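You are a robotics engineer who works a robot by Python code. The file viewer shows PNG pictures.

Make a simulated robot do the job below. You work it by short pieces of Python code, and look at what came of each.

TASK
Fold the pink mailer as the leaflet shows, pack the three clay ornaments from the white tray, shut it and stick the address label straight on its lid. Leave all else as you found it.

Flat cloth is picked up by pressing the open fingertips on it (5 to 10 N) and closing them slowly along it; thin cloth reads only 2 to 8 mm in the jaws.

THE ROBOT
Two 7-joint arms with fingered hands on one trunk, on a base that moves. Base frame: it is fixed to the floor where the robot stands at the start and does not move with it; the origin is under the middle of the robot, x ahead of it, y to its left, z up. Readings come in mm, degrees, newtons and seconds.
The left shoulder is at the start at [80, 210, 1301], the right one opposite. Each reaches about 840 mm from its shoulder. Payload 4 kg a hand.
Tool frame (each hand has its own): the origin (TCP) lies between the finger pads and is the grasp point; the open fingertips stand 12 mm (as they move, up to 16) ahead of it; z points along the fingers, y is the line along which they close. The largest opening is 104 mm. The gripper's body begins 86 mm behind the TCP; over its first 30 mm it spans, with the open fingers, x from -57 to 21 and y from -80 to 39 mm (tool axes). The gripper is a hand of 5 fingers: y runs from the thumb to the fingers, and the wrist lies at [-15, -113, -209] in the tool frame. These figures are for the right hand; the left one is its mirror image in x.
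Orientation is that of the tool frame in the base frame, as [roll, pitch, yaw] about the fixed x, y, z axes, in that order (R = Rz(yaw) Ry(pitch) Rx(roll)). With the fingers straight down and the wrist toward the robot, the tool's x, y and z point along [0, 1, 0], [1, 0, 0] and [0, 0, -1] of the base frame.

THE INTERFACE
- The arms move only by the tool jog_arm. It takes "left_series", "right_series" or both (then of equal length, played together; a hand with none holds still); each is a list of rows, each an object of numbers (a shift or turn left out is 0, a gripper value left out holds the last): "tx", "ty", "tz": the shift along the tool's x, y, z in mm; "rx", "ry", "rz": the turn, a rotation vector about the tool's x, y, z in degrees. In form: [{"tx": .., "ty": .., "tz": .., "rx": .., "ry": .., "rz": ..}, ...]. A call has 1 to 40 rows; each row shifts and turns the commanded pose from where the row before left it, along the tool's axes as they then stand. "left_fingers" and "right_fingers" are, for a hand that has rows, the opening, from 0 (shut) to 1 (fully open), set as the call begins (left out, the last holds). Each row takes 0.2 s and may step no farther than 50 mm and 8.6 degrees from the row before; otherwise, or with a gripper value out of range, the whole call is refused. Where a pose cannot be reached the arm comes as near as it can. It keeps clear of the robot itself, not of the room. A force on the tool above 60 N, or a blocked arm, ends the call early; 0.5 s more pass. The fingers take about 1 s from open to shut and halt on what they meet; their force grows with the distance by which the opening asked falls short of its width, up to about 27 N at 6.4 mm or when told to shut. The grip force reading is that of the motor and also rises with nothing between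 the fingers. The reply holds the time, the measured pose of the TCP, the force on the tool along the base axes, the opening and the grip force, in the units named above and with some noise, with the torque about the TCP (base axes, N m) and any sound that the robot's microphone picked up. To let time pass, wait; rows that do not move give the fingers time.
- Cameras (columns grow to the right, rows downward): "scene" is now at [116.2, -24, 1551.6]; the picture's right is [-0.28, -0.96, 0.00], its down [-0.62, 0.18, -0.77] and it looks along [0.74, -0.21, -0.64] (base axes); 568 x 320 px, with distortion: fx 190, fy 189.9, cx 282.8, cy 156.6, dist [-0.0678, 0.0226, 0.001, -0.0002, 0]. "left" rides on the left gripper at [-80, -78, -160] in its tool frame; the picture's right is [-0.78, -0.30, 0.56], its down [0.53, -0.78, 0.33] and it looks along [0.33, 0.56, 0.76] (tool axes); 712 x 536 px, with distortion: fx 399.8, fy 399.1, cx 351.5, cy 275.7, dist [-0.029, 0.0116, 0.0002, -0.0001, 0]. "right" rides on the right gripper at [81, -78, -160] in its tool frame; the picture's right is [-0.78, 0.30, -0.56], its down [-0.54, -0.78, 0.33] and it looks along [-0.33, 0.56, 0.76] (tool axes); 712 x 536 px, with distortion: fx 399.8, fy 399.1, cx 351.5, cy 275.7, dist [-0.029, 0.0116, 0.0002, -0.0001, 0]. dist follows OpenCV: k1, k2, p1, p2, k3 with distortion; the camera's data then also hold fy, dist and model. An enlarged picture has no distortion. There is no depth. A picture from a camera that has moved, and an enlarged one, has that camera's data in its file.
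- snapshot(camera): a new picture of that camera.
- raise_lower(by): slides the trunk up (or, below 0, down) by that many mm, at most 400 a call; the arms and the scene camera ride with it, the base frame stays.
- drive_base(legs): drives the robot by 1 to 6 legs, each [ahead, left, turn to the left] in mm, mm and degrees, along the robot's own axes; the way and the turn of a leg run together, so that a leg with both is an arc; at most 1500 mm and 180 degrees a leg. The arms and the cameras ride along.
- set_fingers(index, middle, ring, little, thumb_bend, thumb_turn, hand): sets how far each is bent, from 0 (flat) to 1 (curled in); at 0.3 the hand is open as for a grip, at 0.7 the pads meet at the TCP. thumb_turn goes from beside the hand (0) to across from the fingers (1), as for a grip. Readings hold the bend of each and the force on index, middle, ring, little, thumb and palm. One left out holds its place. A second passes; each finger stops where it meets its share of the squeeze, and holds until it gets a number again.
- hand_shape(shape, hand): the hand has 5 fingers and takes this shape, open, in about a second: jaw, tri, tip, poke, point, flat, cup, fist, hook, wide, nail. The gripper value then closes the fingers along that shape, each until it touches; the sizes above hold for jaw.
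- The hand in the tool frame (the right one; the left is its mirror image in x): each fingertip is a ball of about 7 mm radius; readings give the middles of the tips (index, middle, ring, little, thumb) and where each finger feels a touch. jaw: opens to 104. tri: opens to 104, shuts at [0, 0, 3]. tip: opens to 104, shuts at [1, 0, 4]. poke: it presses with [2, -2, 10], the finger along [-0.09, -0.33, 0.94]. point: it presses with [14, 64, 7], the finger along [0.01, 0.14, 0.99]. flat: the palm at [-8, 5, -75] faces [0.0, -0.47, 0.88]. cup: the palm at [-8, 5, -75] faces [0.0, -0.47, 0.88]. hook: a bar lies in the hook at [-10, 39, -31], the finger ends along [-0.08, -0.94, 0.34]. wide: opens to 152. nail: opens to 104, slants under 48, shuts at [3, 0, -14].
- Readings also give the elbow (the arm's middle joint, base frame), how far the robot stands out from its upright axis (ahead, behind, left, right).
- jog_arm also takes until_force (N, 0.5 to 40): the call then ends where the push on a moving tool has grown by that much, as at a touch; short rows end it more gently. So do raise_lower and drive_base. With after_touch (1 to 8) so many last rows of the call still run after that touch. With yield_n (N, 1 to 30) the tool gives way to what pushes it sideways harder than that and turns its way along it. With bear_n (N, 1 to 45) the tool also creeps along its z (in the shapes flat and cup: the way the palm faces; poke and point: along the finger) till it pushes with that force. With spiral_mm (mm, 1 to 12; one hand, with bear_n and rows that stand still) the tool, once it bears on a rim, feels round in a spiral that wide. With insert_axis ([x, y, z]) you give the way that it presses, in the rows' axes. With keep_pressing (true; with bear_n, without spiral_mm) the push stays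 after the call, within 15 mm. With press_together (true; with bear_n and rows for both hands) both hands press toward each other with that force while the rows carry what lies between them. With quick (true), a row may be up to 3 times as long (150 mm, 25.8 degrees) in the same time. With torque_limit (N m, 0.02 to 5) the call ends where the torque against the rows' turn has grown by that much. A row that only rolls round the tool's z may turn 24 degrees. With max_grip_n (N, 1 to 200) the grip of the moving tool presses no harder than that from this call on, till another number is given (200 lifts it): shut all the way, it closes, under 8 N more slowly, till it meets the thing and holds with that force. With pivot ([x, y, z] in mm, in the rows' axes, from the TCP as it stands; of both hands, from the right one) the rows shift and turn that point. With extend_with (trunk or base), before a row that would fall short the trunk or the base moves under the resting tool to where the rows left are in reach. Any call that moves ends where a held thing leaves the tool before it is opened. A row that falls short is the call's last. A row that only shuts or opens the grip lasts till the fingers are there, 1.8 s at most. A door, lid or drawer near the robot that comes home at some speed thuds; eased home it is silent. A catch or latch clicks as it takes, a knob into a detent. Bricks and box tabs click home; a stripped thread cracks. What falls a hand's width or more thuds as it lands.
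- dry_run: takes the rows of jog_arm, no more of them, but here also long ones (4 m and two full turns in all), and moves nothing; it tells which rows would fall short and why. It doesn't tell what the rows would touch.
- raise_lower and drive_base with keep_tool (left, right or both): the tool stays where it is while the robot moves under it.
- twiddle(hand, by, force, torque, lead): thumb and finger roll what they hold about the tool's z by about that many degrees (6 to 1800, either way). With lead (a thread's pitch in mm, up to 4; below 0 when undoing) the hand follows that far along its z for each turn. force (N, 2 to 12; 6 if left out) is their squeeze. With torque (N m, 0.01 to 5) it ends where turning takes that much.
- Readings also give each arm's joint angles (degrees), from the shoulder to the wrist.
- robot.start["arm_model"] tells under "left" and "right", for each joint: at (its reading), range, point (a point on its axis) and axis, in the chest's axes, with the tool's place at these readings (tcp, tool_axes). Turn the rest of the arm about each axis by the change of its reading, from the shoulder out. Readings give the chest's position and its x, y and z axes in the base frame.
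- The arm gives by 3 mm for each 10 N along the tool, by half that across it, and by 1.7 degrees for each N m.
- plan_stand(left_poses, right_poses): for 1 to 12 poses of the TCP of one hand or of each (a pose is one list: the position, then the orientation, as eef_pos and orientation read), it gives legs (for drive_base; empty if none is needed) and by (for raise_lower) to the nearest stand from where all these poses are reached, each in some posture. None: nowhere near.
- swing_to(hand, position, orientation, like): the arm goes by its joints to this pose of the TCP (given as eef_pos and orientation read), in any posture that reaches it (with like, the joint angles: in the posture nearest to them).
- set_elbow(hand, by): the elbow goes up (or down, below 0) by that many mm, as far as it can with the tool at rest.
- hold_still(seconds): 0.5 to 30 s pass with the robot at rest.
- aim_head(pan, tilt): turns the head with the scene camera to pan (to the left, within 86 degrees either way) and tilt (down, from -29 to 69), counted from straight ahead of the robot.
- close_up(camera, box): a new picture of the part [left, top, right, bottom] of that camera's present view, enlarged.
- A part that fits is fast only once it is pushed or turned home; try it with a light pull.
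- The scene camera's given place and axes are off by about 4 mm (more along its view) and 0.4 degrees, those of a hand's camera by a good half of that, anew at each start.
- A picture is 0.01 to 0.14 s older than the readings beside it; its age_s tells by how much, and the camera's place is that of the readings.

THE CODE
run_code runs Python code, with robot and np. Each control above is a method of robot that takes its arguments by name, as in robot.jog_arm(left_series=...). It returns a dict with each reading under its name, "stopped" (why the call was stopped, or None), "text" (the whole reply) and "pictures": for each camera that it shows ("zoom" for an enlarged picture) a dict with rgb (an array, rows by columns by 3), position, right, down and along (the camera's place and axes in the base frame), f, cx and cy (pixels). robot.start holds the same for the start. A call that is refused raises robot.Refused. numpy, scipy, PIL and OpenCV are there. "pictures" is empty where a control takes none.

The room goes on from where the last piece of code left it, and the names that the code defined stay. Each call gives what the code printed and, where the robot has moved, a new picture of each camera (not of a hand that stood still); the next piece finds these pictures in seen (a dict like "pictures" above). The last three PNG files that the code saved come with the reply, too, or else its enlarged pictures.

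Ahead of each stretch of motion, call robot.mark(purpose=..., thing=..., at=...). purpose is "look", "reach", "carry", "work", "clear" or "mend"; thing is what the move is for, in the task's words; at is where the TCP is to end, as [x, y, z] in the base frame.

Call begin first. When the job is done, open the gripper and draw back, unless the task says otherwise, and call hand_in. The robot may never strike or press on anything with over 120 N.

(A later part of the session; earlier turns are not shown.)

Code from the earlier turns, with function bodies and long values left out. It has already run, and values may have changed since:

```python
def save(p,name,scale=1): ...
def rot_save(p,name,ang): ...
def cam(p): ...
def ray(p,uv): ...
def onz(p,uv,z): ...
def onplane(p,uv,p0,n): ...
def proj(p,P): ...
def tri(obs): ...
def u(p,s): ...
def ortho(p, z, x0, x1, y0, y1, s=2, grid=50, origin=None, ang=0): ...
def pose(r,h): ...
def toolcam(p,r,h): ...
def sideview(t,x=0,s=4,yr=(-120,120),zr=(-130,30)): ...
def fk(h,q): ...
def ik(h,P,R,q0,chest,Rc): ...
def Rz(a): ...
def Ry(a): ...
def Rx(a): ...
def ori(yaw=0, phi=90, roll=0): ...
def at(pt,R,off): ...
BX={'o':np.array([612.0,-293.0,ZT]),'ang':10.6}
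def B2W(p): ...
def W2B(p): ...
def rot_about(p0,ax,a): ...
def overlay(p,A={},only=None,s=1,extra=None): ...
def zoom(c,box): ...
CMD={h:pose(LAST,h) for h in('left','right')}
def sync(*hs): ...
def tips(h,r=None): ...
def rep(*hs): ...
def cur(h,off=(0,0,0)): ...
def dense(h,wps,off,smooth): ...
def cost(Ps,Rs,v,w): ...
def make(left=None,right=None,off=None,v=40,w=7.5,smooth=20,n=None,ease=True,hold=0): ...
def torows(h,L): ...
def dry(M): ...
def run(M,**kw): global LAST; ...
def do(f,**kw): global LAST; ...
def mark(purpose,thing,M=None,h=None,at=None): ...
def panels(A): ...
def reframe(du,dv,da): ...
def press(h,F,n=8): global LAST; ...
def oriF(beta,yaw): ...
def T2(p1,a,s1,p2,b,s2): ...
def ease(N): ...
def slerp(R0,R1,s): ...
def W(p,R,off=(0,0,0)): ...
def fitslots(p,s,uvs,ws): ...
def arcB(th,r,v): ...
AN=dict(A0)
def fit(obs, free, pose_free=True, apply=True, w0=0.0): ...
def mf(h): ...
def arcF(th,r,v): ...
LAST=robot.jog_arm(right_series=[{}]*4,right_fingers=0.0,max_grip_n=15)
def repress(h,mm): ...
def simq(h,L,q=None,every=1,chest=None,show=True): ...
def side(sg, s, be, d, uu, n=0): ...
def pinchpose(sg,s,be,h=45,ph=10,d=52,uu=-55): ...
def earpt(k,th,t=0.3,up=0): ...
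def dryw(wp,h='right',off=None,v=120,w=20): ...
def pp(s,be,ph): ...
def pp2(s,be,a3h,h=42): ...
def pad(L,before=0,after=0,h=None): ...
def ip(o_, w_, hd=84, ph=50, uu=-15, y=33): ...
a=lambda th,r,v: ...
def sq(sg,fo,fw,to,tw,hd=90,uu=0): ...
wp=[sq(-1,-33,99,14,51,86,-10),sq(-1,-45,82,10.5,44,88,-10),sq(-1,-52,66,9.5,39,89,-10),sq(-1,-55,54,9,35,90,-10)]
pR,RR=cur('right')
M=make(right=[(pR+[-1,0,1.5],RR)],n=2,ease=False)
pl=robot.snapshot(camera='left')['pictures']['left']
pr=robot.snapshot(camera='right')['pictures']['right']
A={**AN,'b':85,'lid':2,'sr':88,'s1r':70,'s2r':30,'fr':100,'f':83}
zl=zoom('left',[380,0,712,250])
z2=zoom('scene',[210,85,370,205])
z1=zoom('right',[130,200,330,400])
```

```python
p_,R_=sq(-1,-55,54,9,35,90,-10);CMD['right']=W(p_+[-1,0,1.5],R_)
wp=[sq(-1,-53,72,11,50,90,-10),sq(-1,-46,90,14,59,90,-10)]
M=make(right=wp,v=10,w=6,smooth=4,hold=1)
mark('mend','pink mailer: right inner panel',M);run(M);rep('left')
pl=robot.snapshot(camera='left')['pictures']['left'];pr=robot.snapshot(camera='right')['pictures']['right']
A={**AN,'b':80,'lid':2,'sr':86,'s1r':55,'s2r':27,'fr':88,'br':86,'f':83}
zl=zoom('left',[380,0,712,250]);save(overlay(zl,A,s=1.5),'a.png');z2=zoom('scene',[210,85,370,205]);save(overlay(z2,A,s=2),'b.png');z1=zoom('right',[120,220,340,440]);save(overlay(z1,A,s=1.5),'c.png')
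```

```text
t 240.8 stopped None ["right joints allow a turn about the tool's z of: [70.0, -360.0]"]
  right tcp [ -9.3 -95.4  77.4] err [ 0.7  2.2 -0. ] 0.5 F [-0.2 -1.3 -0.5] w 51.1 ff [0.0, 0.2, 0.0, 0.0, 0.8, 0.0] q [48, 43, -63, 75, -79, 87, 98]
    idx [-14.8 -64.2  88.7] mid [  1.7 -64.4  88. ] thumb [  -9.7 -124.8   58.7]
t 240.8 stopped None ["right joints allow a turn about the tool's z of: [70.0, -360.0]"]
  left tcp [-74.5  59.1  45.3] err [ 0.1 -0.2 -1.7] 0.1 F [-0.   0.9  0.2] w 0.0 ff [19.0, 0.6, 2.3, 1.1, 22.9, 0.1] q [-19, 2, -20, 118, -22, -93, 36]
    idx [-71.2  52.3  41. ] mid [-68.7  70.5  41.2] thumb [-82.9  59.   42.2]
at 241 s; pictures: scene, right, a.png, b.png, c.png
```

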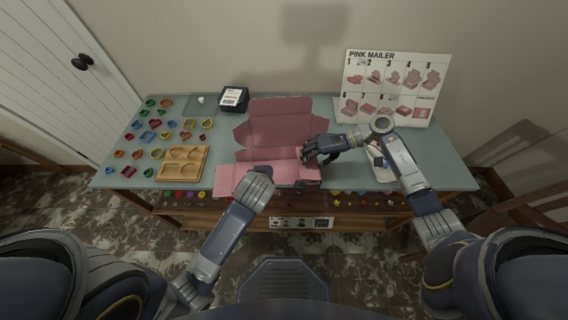

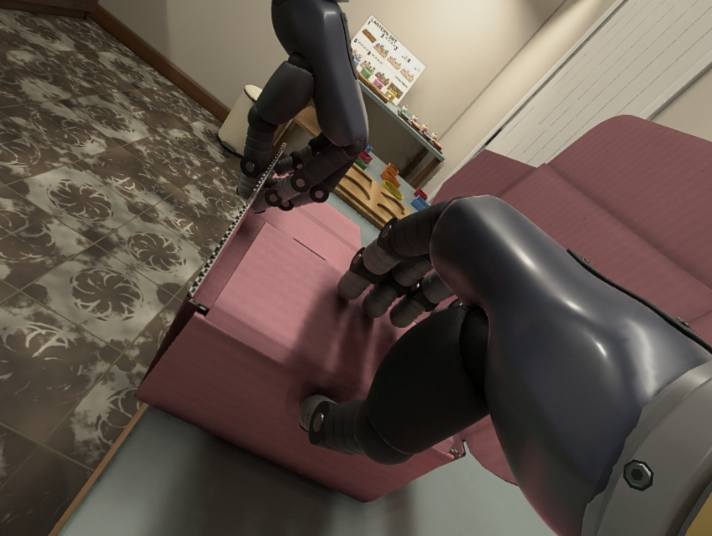

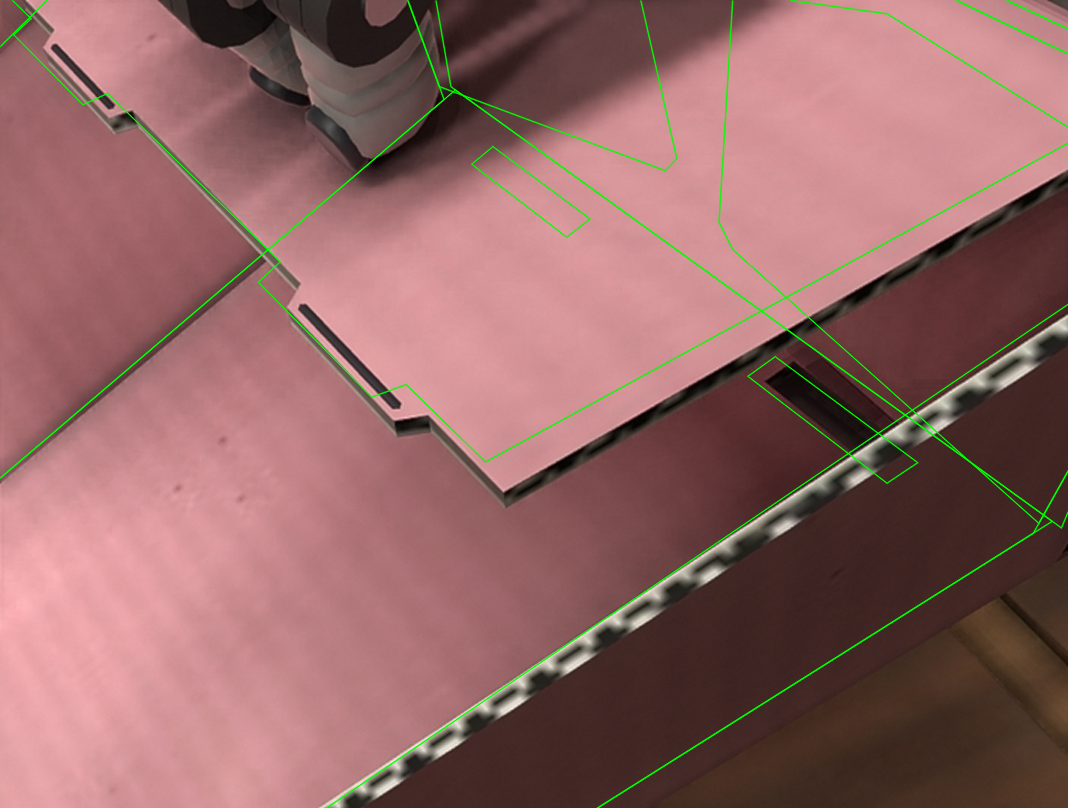

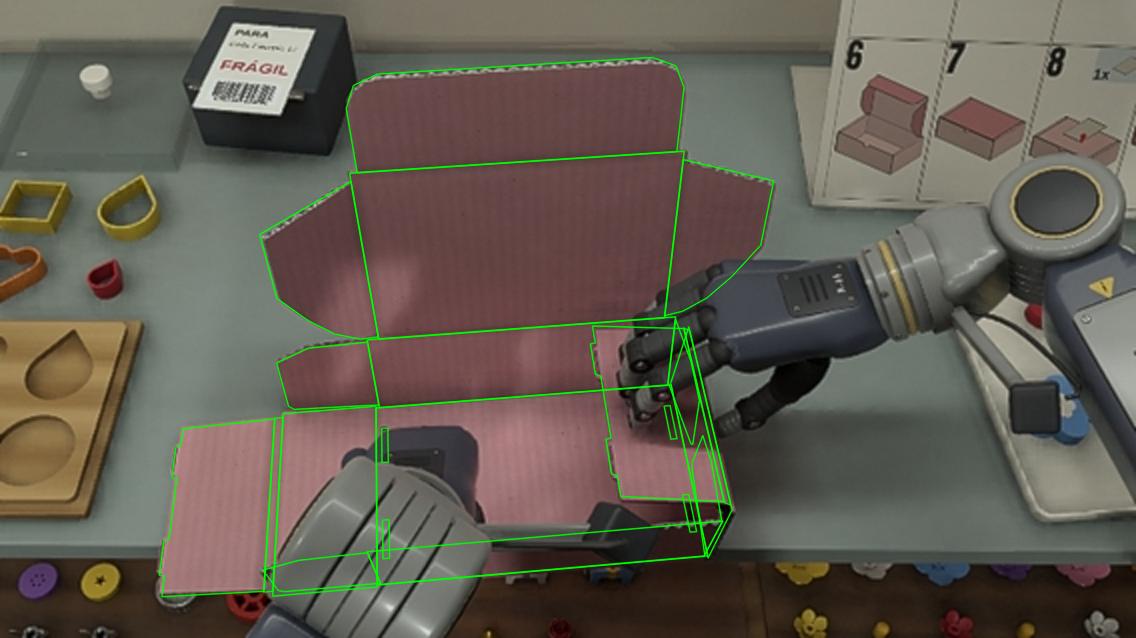

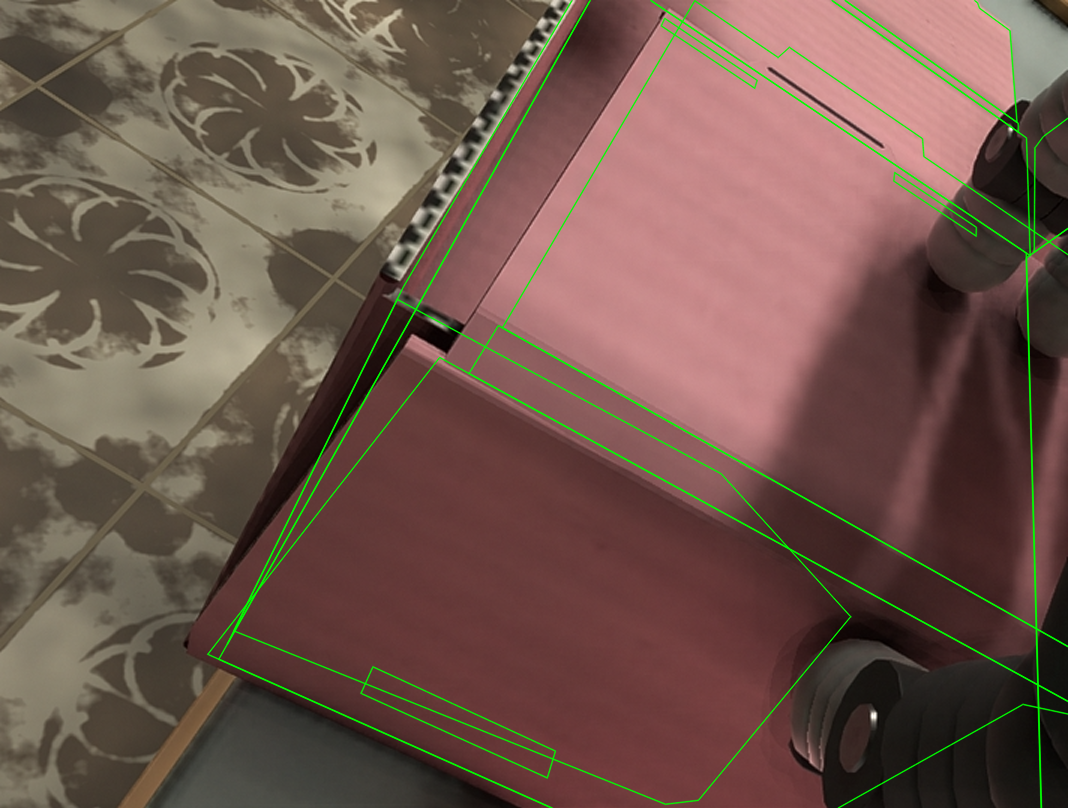

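```python
wp=[sq(-1,-45.5,74,13.6,43,90,-12),sq(-1,-46,57,13,27,90,-12)]
M=make(right=wp,v=5,w=6,smooth=4,ease=False)
mark('work','pink mailer: right inner panel',M);run(M,until_force=7);rep('left')
pl=robot.snapshot(camera='left')['pictures']['left'];pr=robot.snapshot(camera='right')['pictures']['right']
zl=zoom('left',[380,0,712,250]);save(zl,'a.png',1.5);z2=zoom('scene',[280,120,360,200]);save(z2,'b.png',2);z1=zoom('right',[120,200,340,420]);save(z1,'c.png',1.5)
```

```text
t 242.7 stopped None ["right joints allow a turn about the tool's z of: [70.0, -360.0]"]
  right tcp [-11.8 -96.3  46.3] err [0.2 0.8 1.4] 0.5 F [ 0.4 -0.1  3.4] w 52.5 ff [1.4, 2.2, 0.1, 0.0, 0.0, 0.1] q [48, 40, -65, 71, -80, 86, 94]
    idx [-16.7 -63.5  58.6] mid [ -0.8 -65.3  57.1] thumb [ -12.2 -125.6   27.5]
t 242.7 stopped None ["right joints allow a turn about the tool's z of: [70.0, -360.0]"]
  left tcp [-74.6  59.   45.2] err [-0.  -0.2 -1.8] 0.2 F [0.2 0.7 1.8] w 0.0 ff [19.0, 0.5, 2.0, 2.0, 23.3, 0.0] q [-19, 2, -20, 118, -22, -92, 36]
    idx [-71.8  52.9  41.9] mid [-68.8  70.4  41.1] thumb [-83.1  59.   42.1]
at 243 s; pictures: scene, right, a.png, b.png, c.png
```

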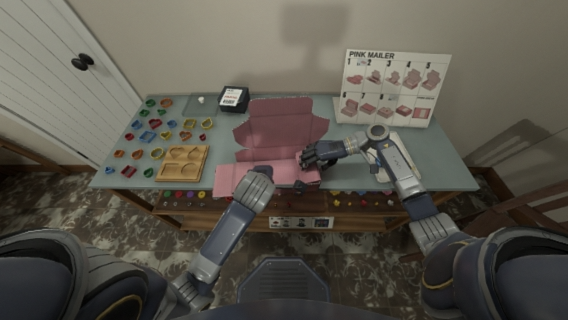

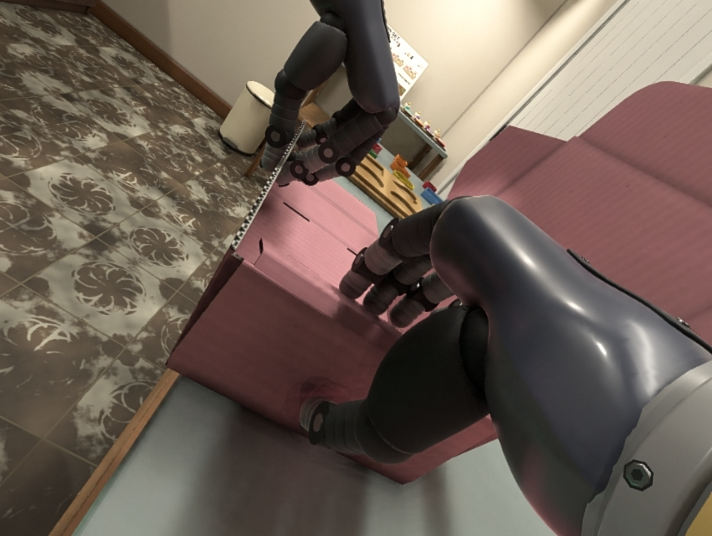

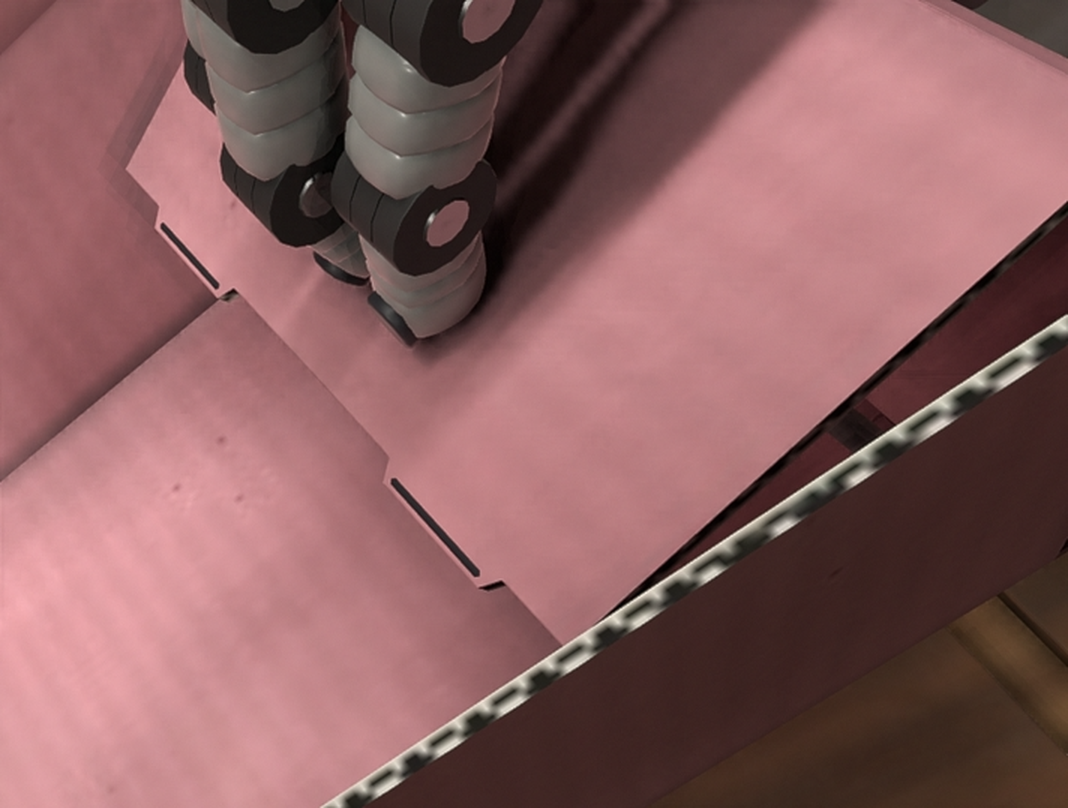

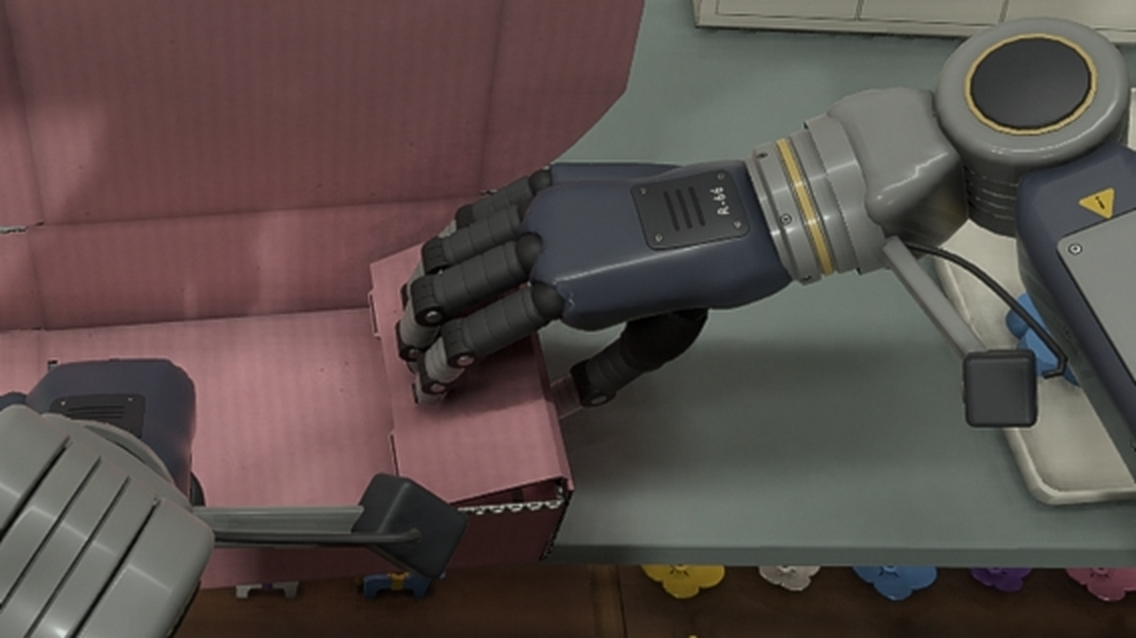

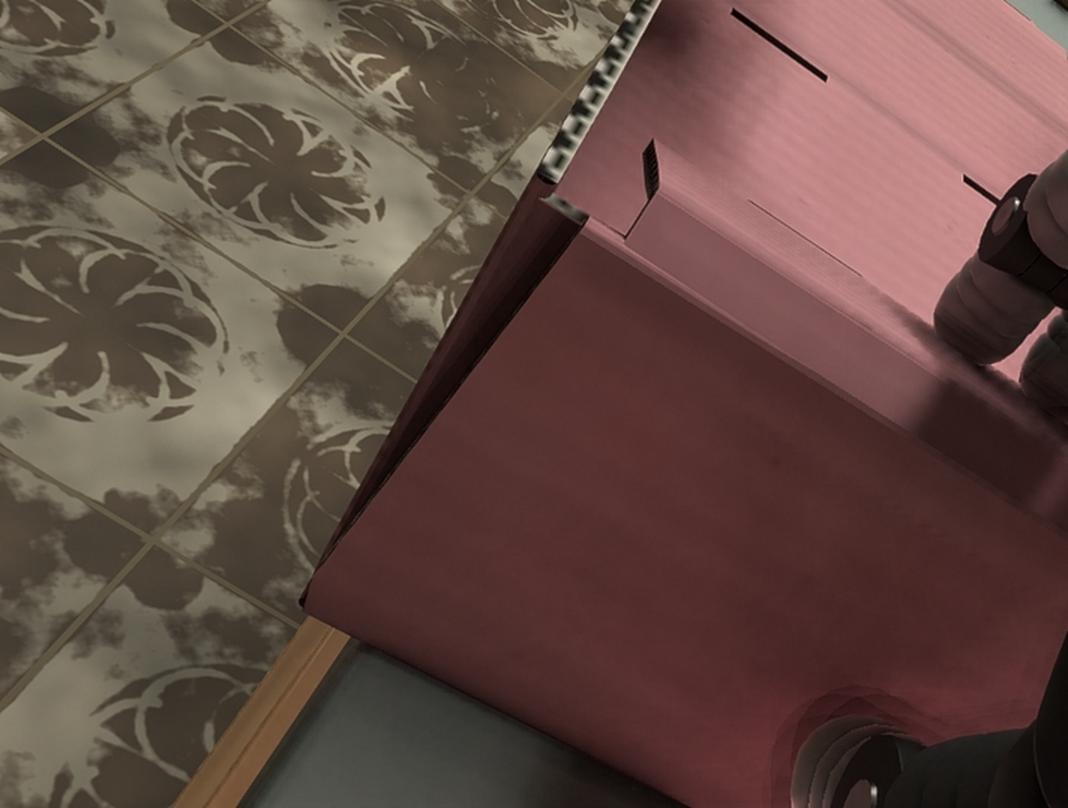

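```python
wp=[sq(-1,-29,36,11.5,27,90,-12)]
M=make(right=wp,n=3,smooth=0,ease=False,hold=1)
mark('work','pink mailer: right inner panel',M);run(M,right_fingers=0.25,max_grip_n=7.5);rep('left');print(LAST['right_finger_force'],LAST['right_bend'])
pl=robot.snapshot(camera='left')['pictures']['left'];pr=robot.snapshot(camera='right')['pictures']['right']
zl=zoom('left',[380,0,712,250]);save(zl,'a.png',1.5);z2=zoom('scene',[280,120,360,200]);save(z2,'b.png',2);save(pr,'c.png',1.5)
```

```text
t 243.9 stopped stopped in row 4 (right hand): the held thing left the tool; the commanded pose is now the measured one ["right joints allow a turn about the tool's z of: [70.0, -360.0]", 'stopped in row 4 (right hand): the held thing left the tool; the commanded pose is now the measured one']
  right tcp [-10.7 -99.   45.5] err [0. 0. 0.] 0.0 F [-1.5  2.2  5.5] w 45.9 ff [2.6, 1.8, 0.7, 0.0, 0.5, 0.1] q [48, 44, -69, 78, -89, 83, 103]
    idx [-16.6 -65.5  50.1] mid [  0.2 -66.4  49.5] thumb [ -11.1 -122.9   37.3]
t 243.9 stopped stopped in row 4 (right hand): the held thing left the tool; the commanded pose is now the measured one ["right joints allow a turn about the tool's z of: [70.0, -360.0]", 'stopped in row 4 (right hand): the held thing left the tool; the commanded pose is now the measured one']
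  left tcp [-75.9  59.9  45.4] err [-1.2  0.6 -1.6] 0.1 F [ 0.2 -0.4  1.4] w 0.0 ff [19.0, 0.5, 2.2, 1.6, 23.1, 0.0] q [-19, 2, -20, 118, -22, -93, 36]
    idx [-73.   53.8  42.1] mid [-70.   71.3  41.3] thumb [-84.6  60.1  42.9]
4.8 [0.5, 0.5, 0.53, 0.54, 0.55, 1.0]
at 244 s; pictures: scene, right, a.png, b.png, c.png
```

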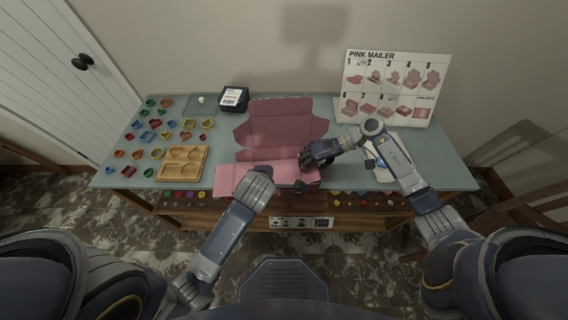

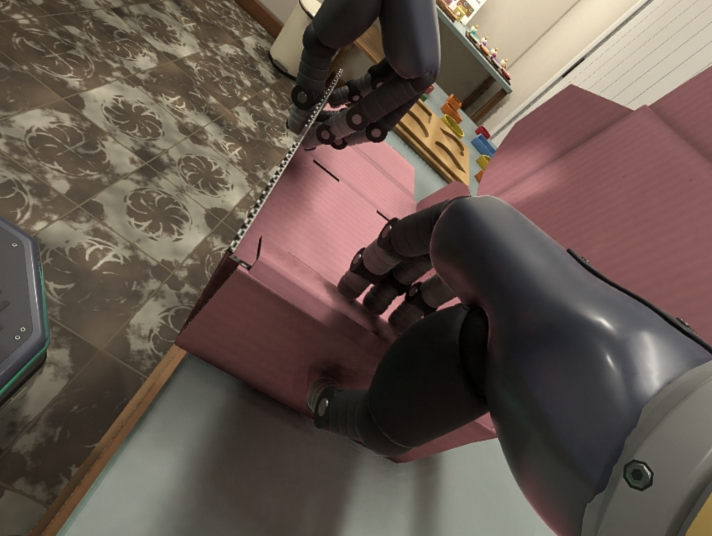

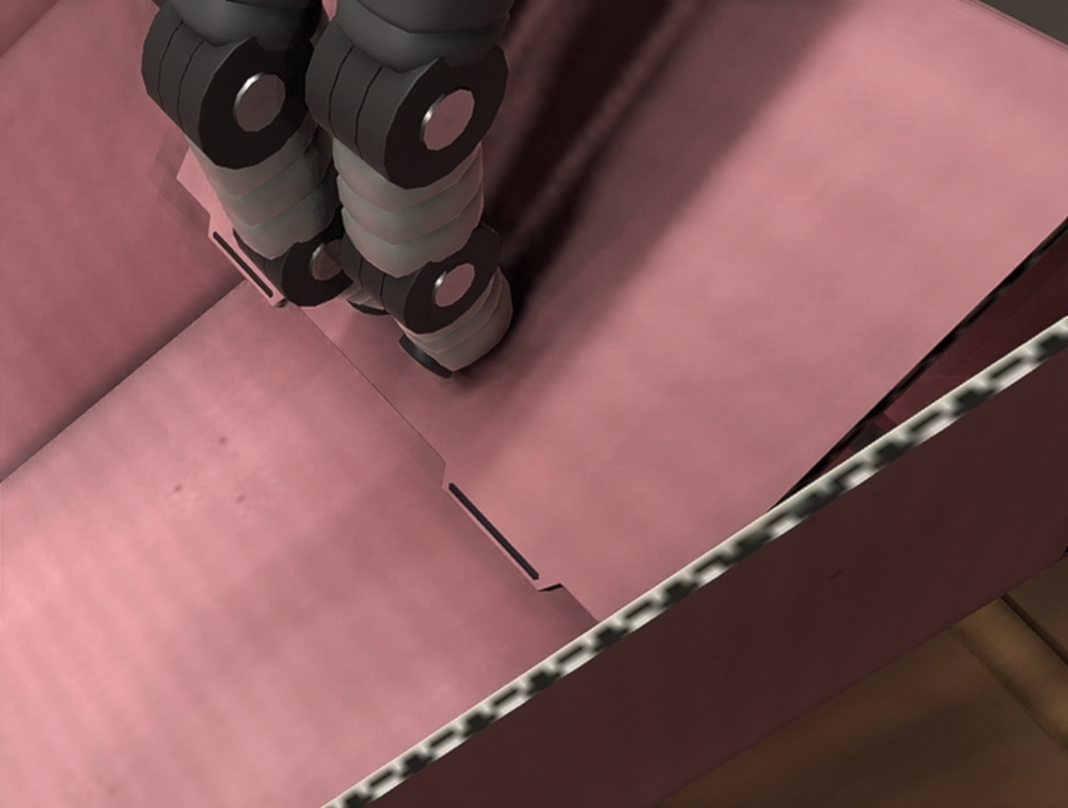

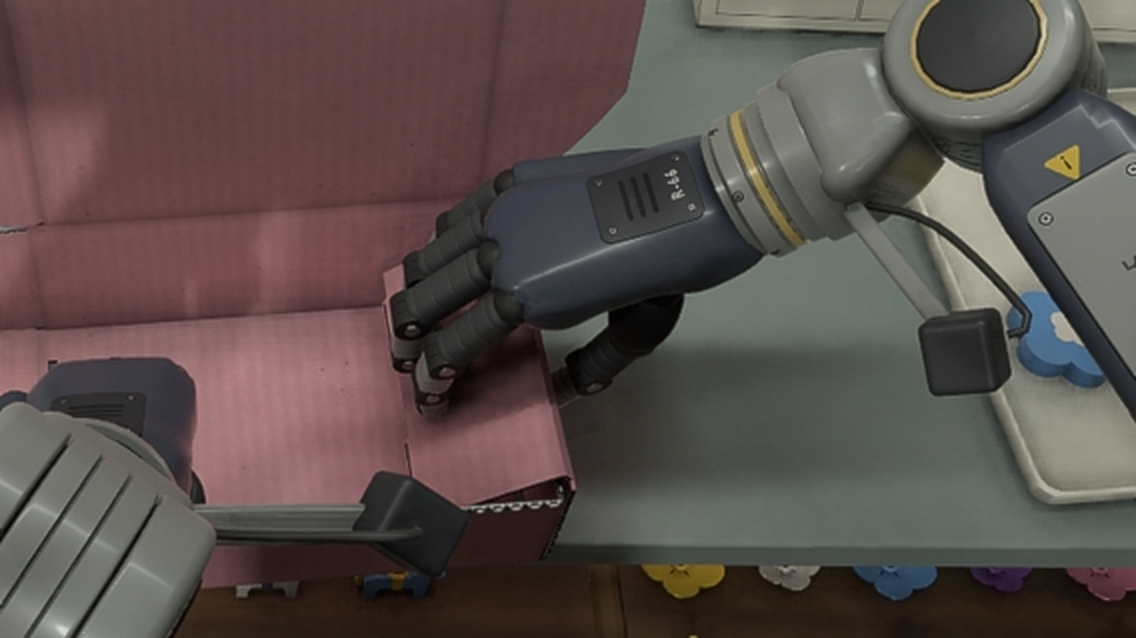

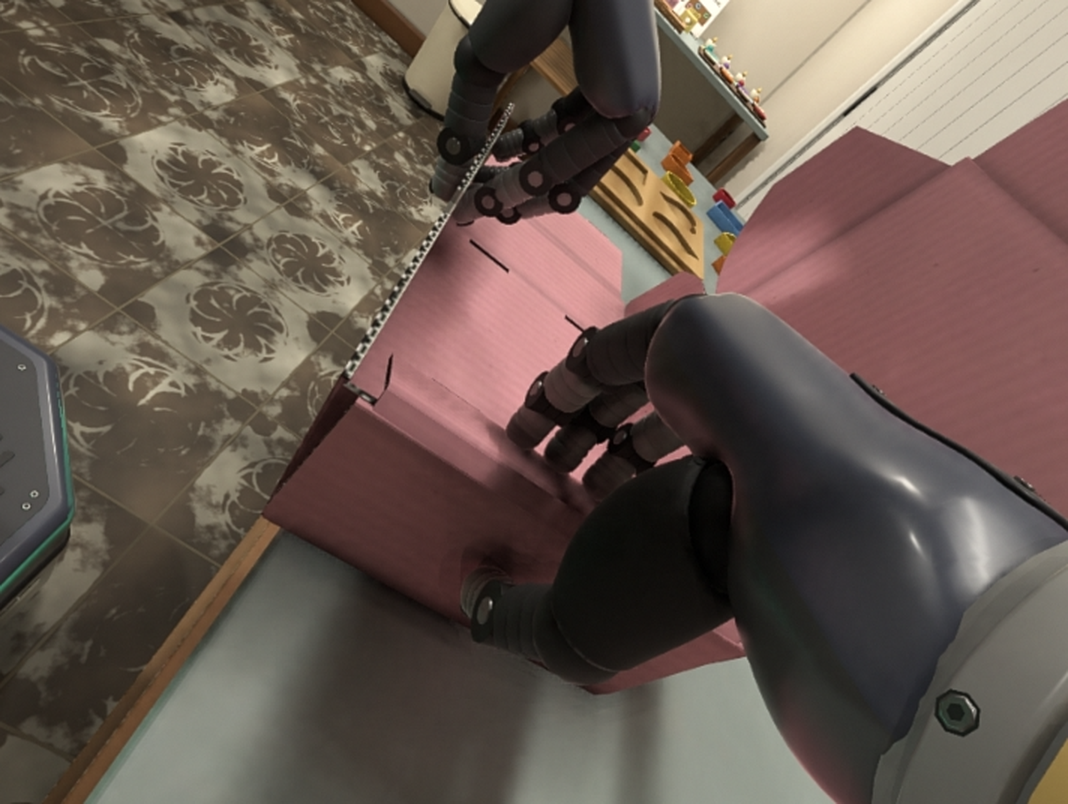

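```python
sync('left','right')
wp=[sq(-1,-29,35,11,27,90,-11)]
M=make(right=wp,n=3,smooth=0,ease=False,hold=1)
mark('work','pink mailer: right inner panel',M);run(M,right_fingers=0.25,max_grip_n=20);rep('left');print(LAST['right_finger_force'],LAST['right_bend'])
pl=robot.snapshot(camera='left')['pictures']['left'];pr=robot.snapshot(camera='right')['pictures']['right']
zl=zoom('left',[380,0,712,250]);save(zl,'a.png',1.5);z2=zoom('scene',[280,120,360,200]);save(z2,'b.png',2);save(pr,'c.png',1.5)
```

```text
t 245.1 stopped None ["right joints allow a turn about the tool's z of: [70.0, -350.0]"]
  right tcp [ -11.3 -101.2   41.7] err [-0.3  2.6  7.5] 1.2 F [-0.7  6.4 20. ] w 44.3 ff [8.9, 8.1, 2.5, 0.0, 0.3, 0.0] q [47, 45, -70, 79, -90, 82, 104]
    idx [-17.1 -67.6  44.8] mid [ -0.5 -68.3  45.9] thumb [ -10.6 -122.7   34.8]
t 245.1 stopped None ["right joints allow a turn about the tool's z of: [70.0, -350.0]"]
  left tcp [-75.7  59.8  46.2] err [ 0.2 -0.1  0.8] 0.1 F [ 1.2 -1.9  0.9] w 0.0 ff [19.4, 0.6, 2.4, 1.3, 23.2, 0.1] q [-19, 2, -20, 118, -22, -92, 36]
    idx [-72.8  53.7  42.9] mid [-69.8  71.2  42.1] thumb [-84.5  60.   43.7]
5.4 [0.5, 0.5, 0.53, 0.56, 0.57, 1.0]
at 245 s; pictures: scene, right, a.png, b.png, c.png
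```

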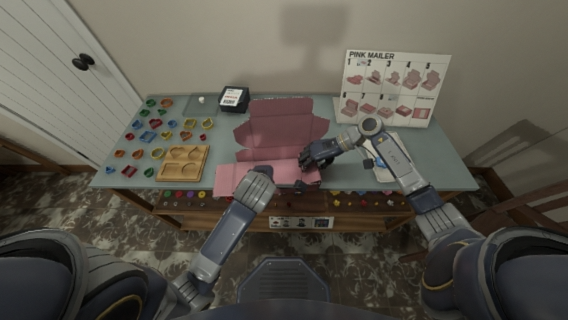

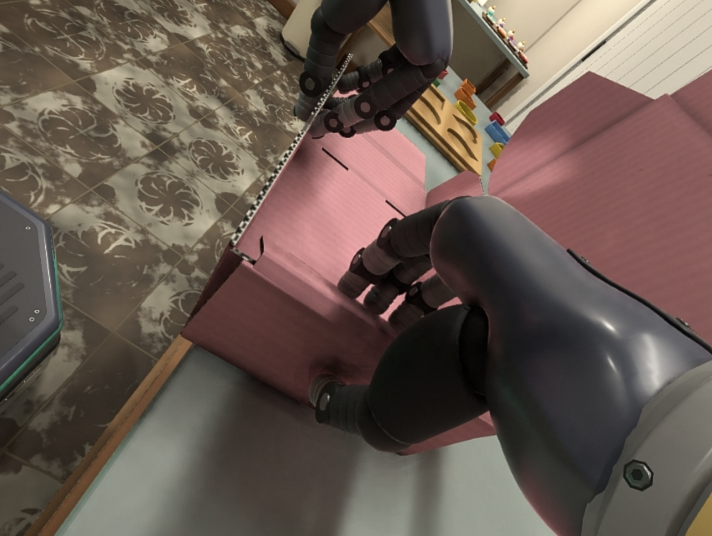

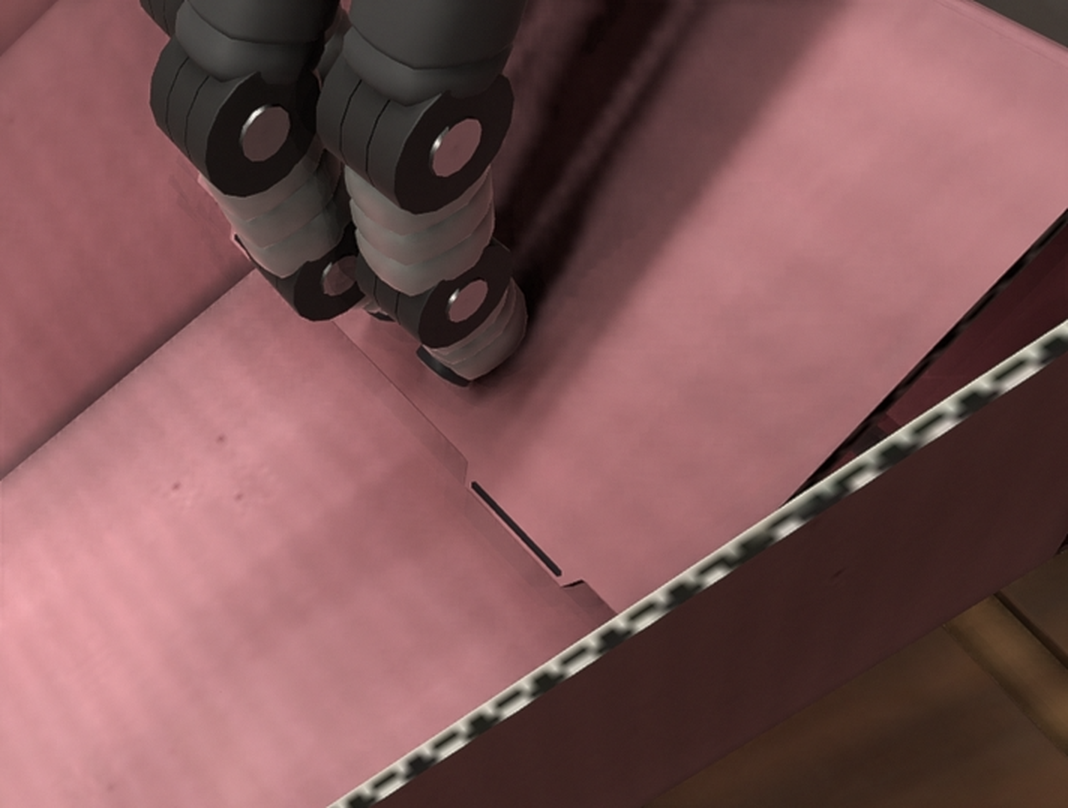

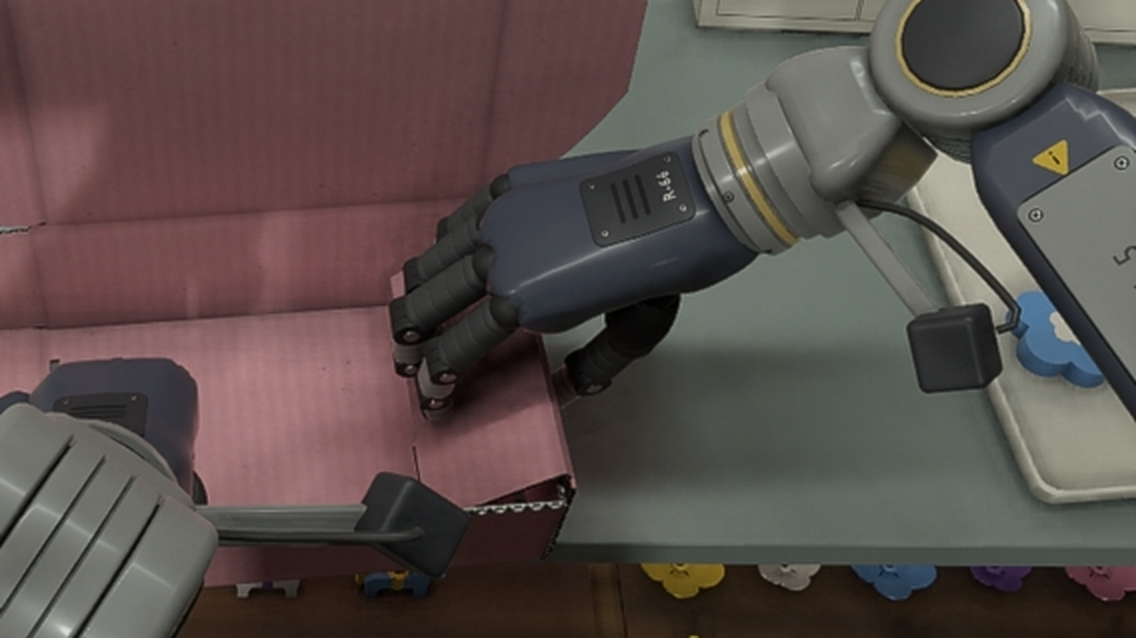

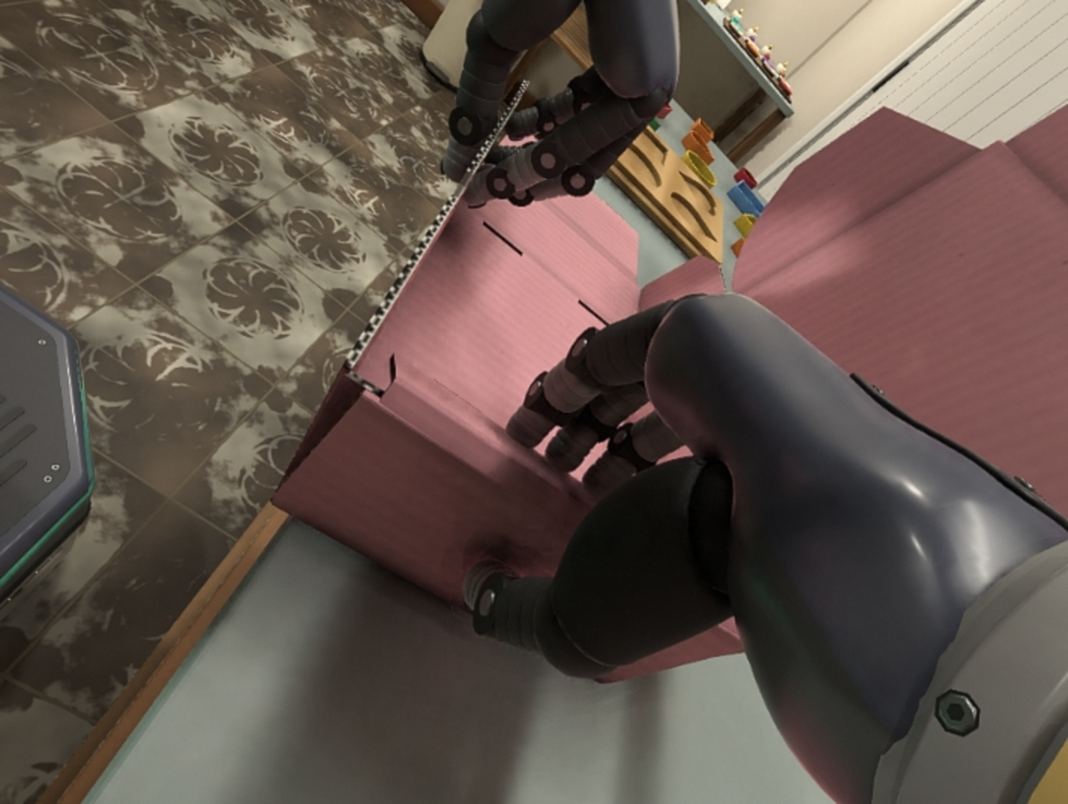

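```python
z1=zoom('right',[200,210,310,300]);save(z1,'a.png',1.5)
zl=zoom('left',[540,20,712,180]);im=np.clip((zl['rgb']/255.)**0.5*255,0,255);save(im,'b.png',1.5)
z3=zoom('right',[380,330,560,480]);save(np.clip((z3['rgb']/255.)**0.6*255,0,255),'c.png',1.5)
```

```text
at 245 s; pictures: a.png, b.png, c.png
```

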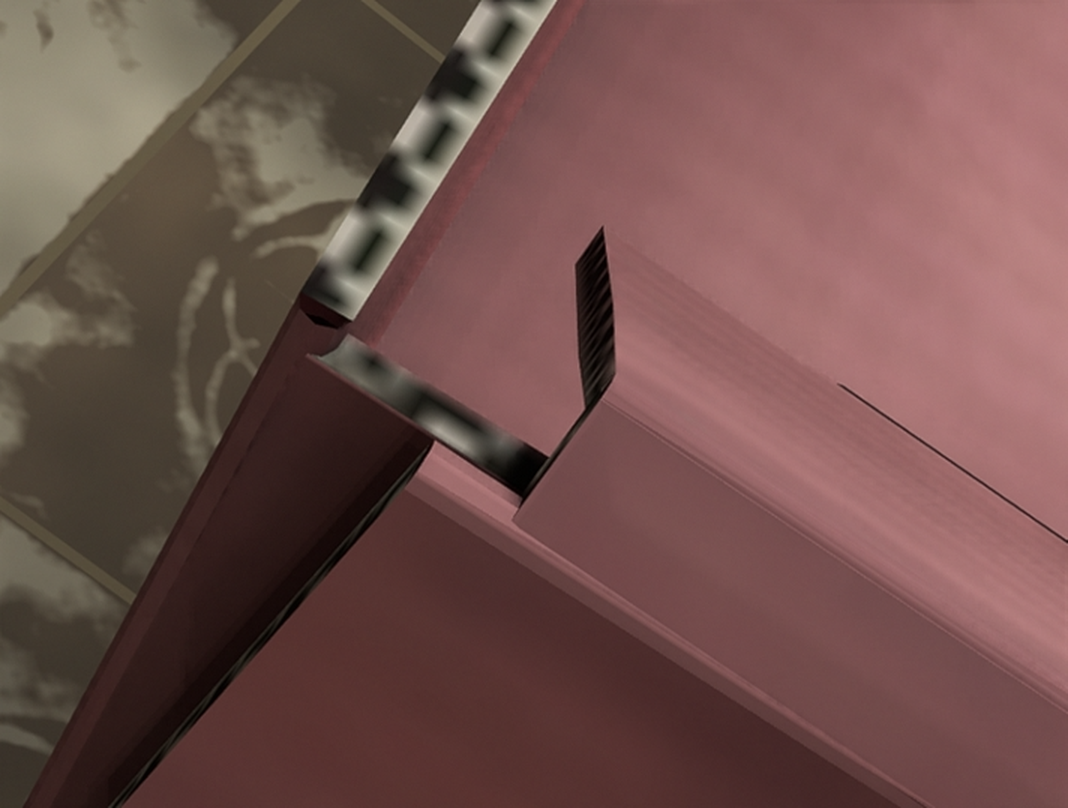

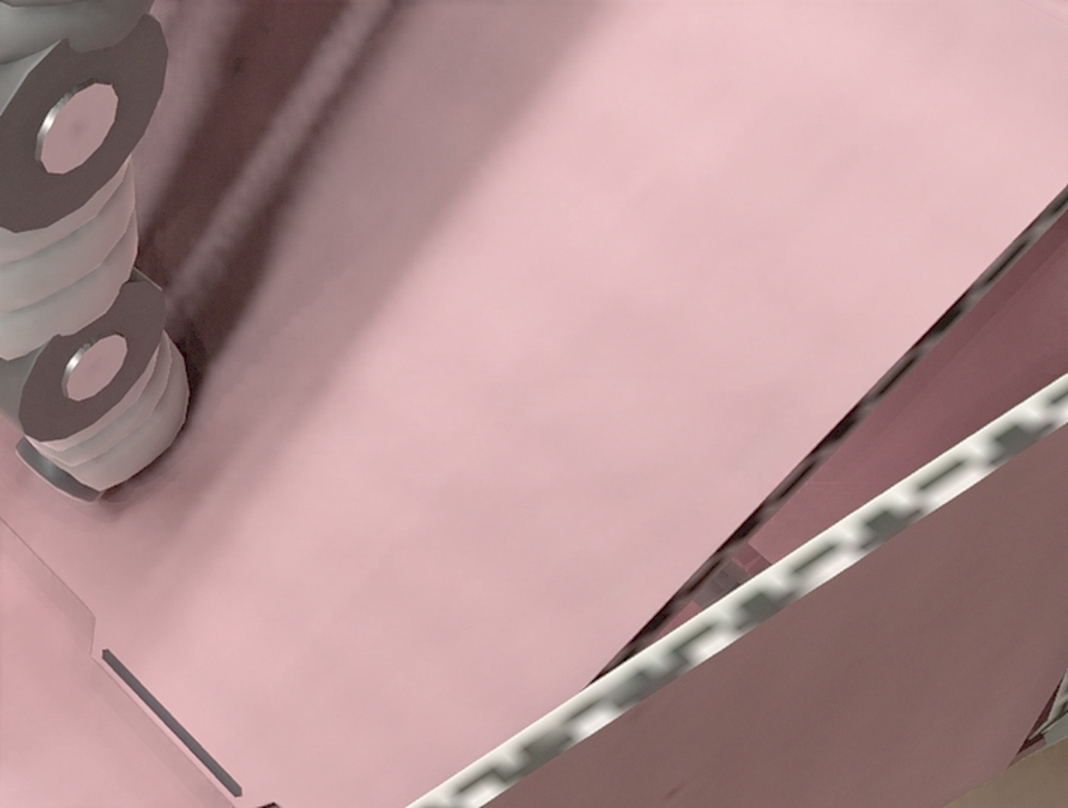

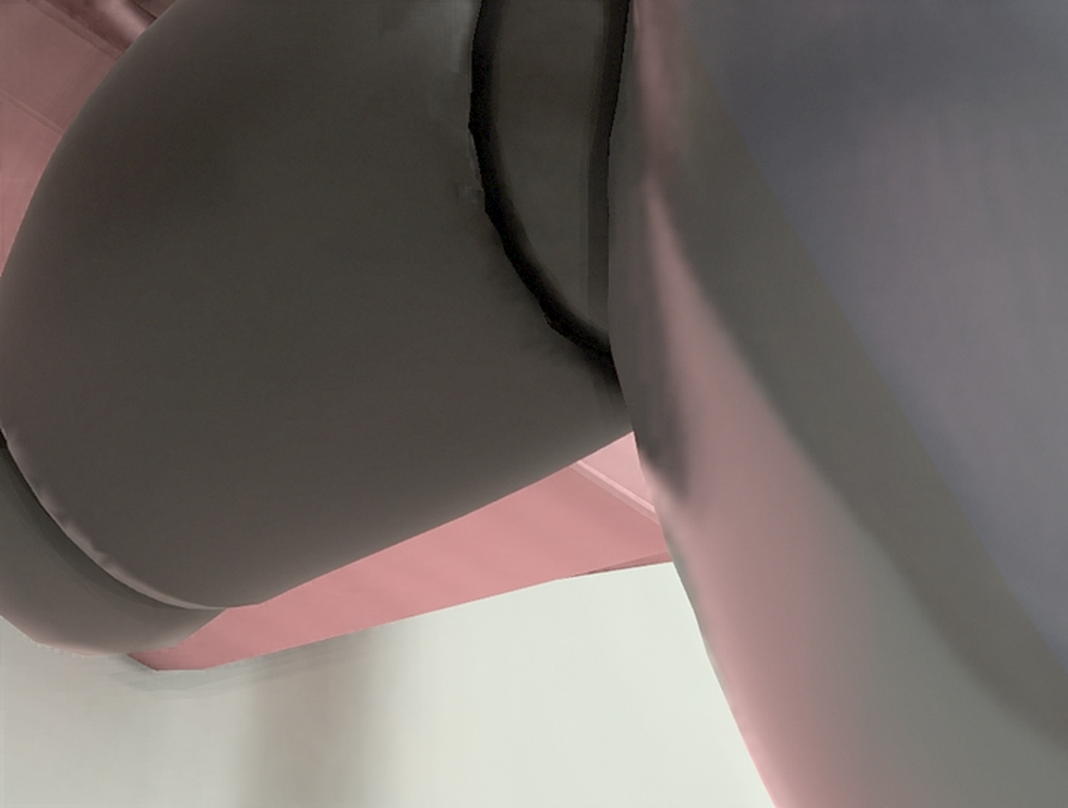

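```python
def onu(p,uv,U):
    c,v=ray(p,uv);c=W2B(c);v=Rz(BX['ang']).T@v;return c+v*(U-c[0])/v[0]
c0=W2B(onz(pr,u((274,501),1.5),823));print('bottom corner',c0)
U0=c0[0]
for n,q,du in(('wall top outer',(405,485),0),('wall top inner',(433,441),0),('strip outer',(515,520),4),('strip inner',(603,398),4),('panel start',(615,378),4),('panel tip',(603,228),6.5)):
    print(n,onu(z1,u(q,1.5),U0+du))
for n,q in(('ear root',(346,335)),('wall end top',(352,320))):
    print(n,W2B(onz(z1,u(q,1.5),823+67)),W2B(onz(z1,u(q,1.5),823+69)))
z2=zoom('scene',[210,85,370,205]);save(overlay(z2,{**AN,'b':81,'lid':2,'sr':87,'s1r':70,'s2r':59},s=2),'b.png')
save(overlay(pr,{**AN,'b':81,'lid':2,'sr':87,'s1r':70,'s2r':59},s=1.5),'c.png')
```

```text
bottom corner [ -76.4 -111.4    0. ]
wall top outer [ -76.4 -104.7   57.3]
wall top inner [ -76.4 -102.5   58.3]
strip outer [ -72.4 -107.8   62.9]
strip inner [ -72.4 -104.    68.2]
panel start [ -72.4 -102.9   68.5]
panel tip [-69.9 -56.6  30.8]
ear root [ -82.7 -107.9   67. ] [ -82.9 -109.8   69. ]
wall end top [ -82.8 -107.1   67. ] [ -83.  -108.9   69. ]
at 245 s; pictures: b.png, c.png
```

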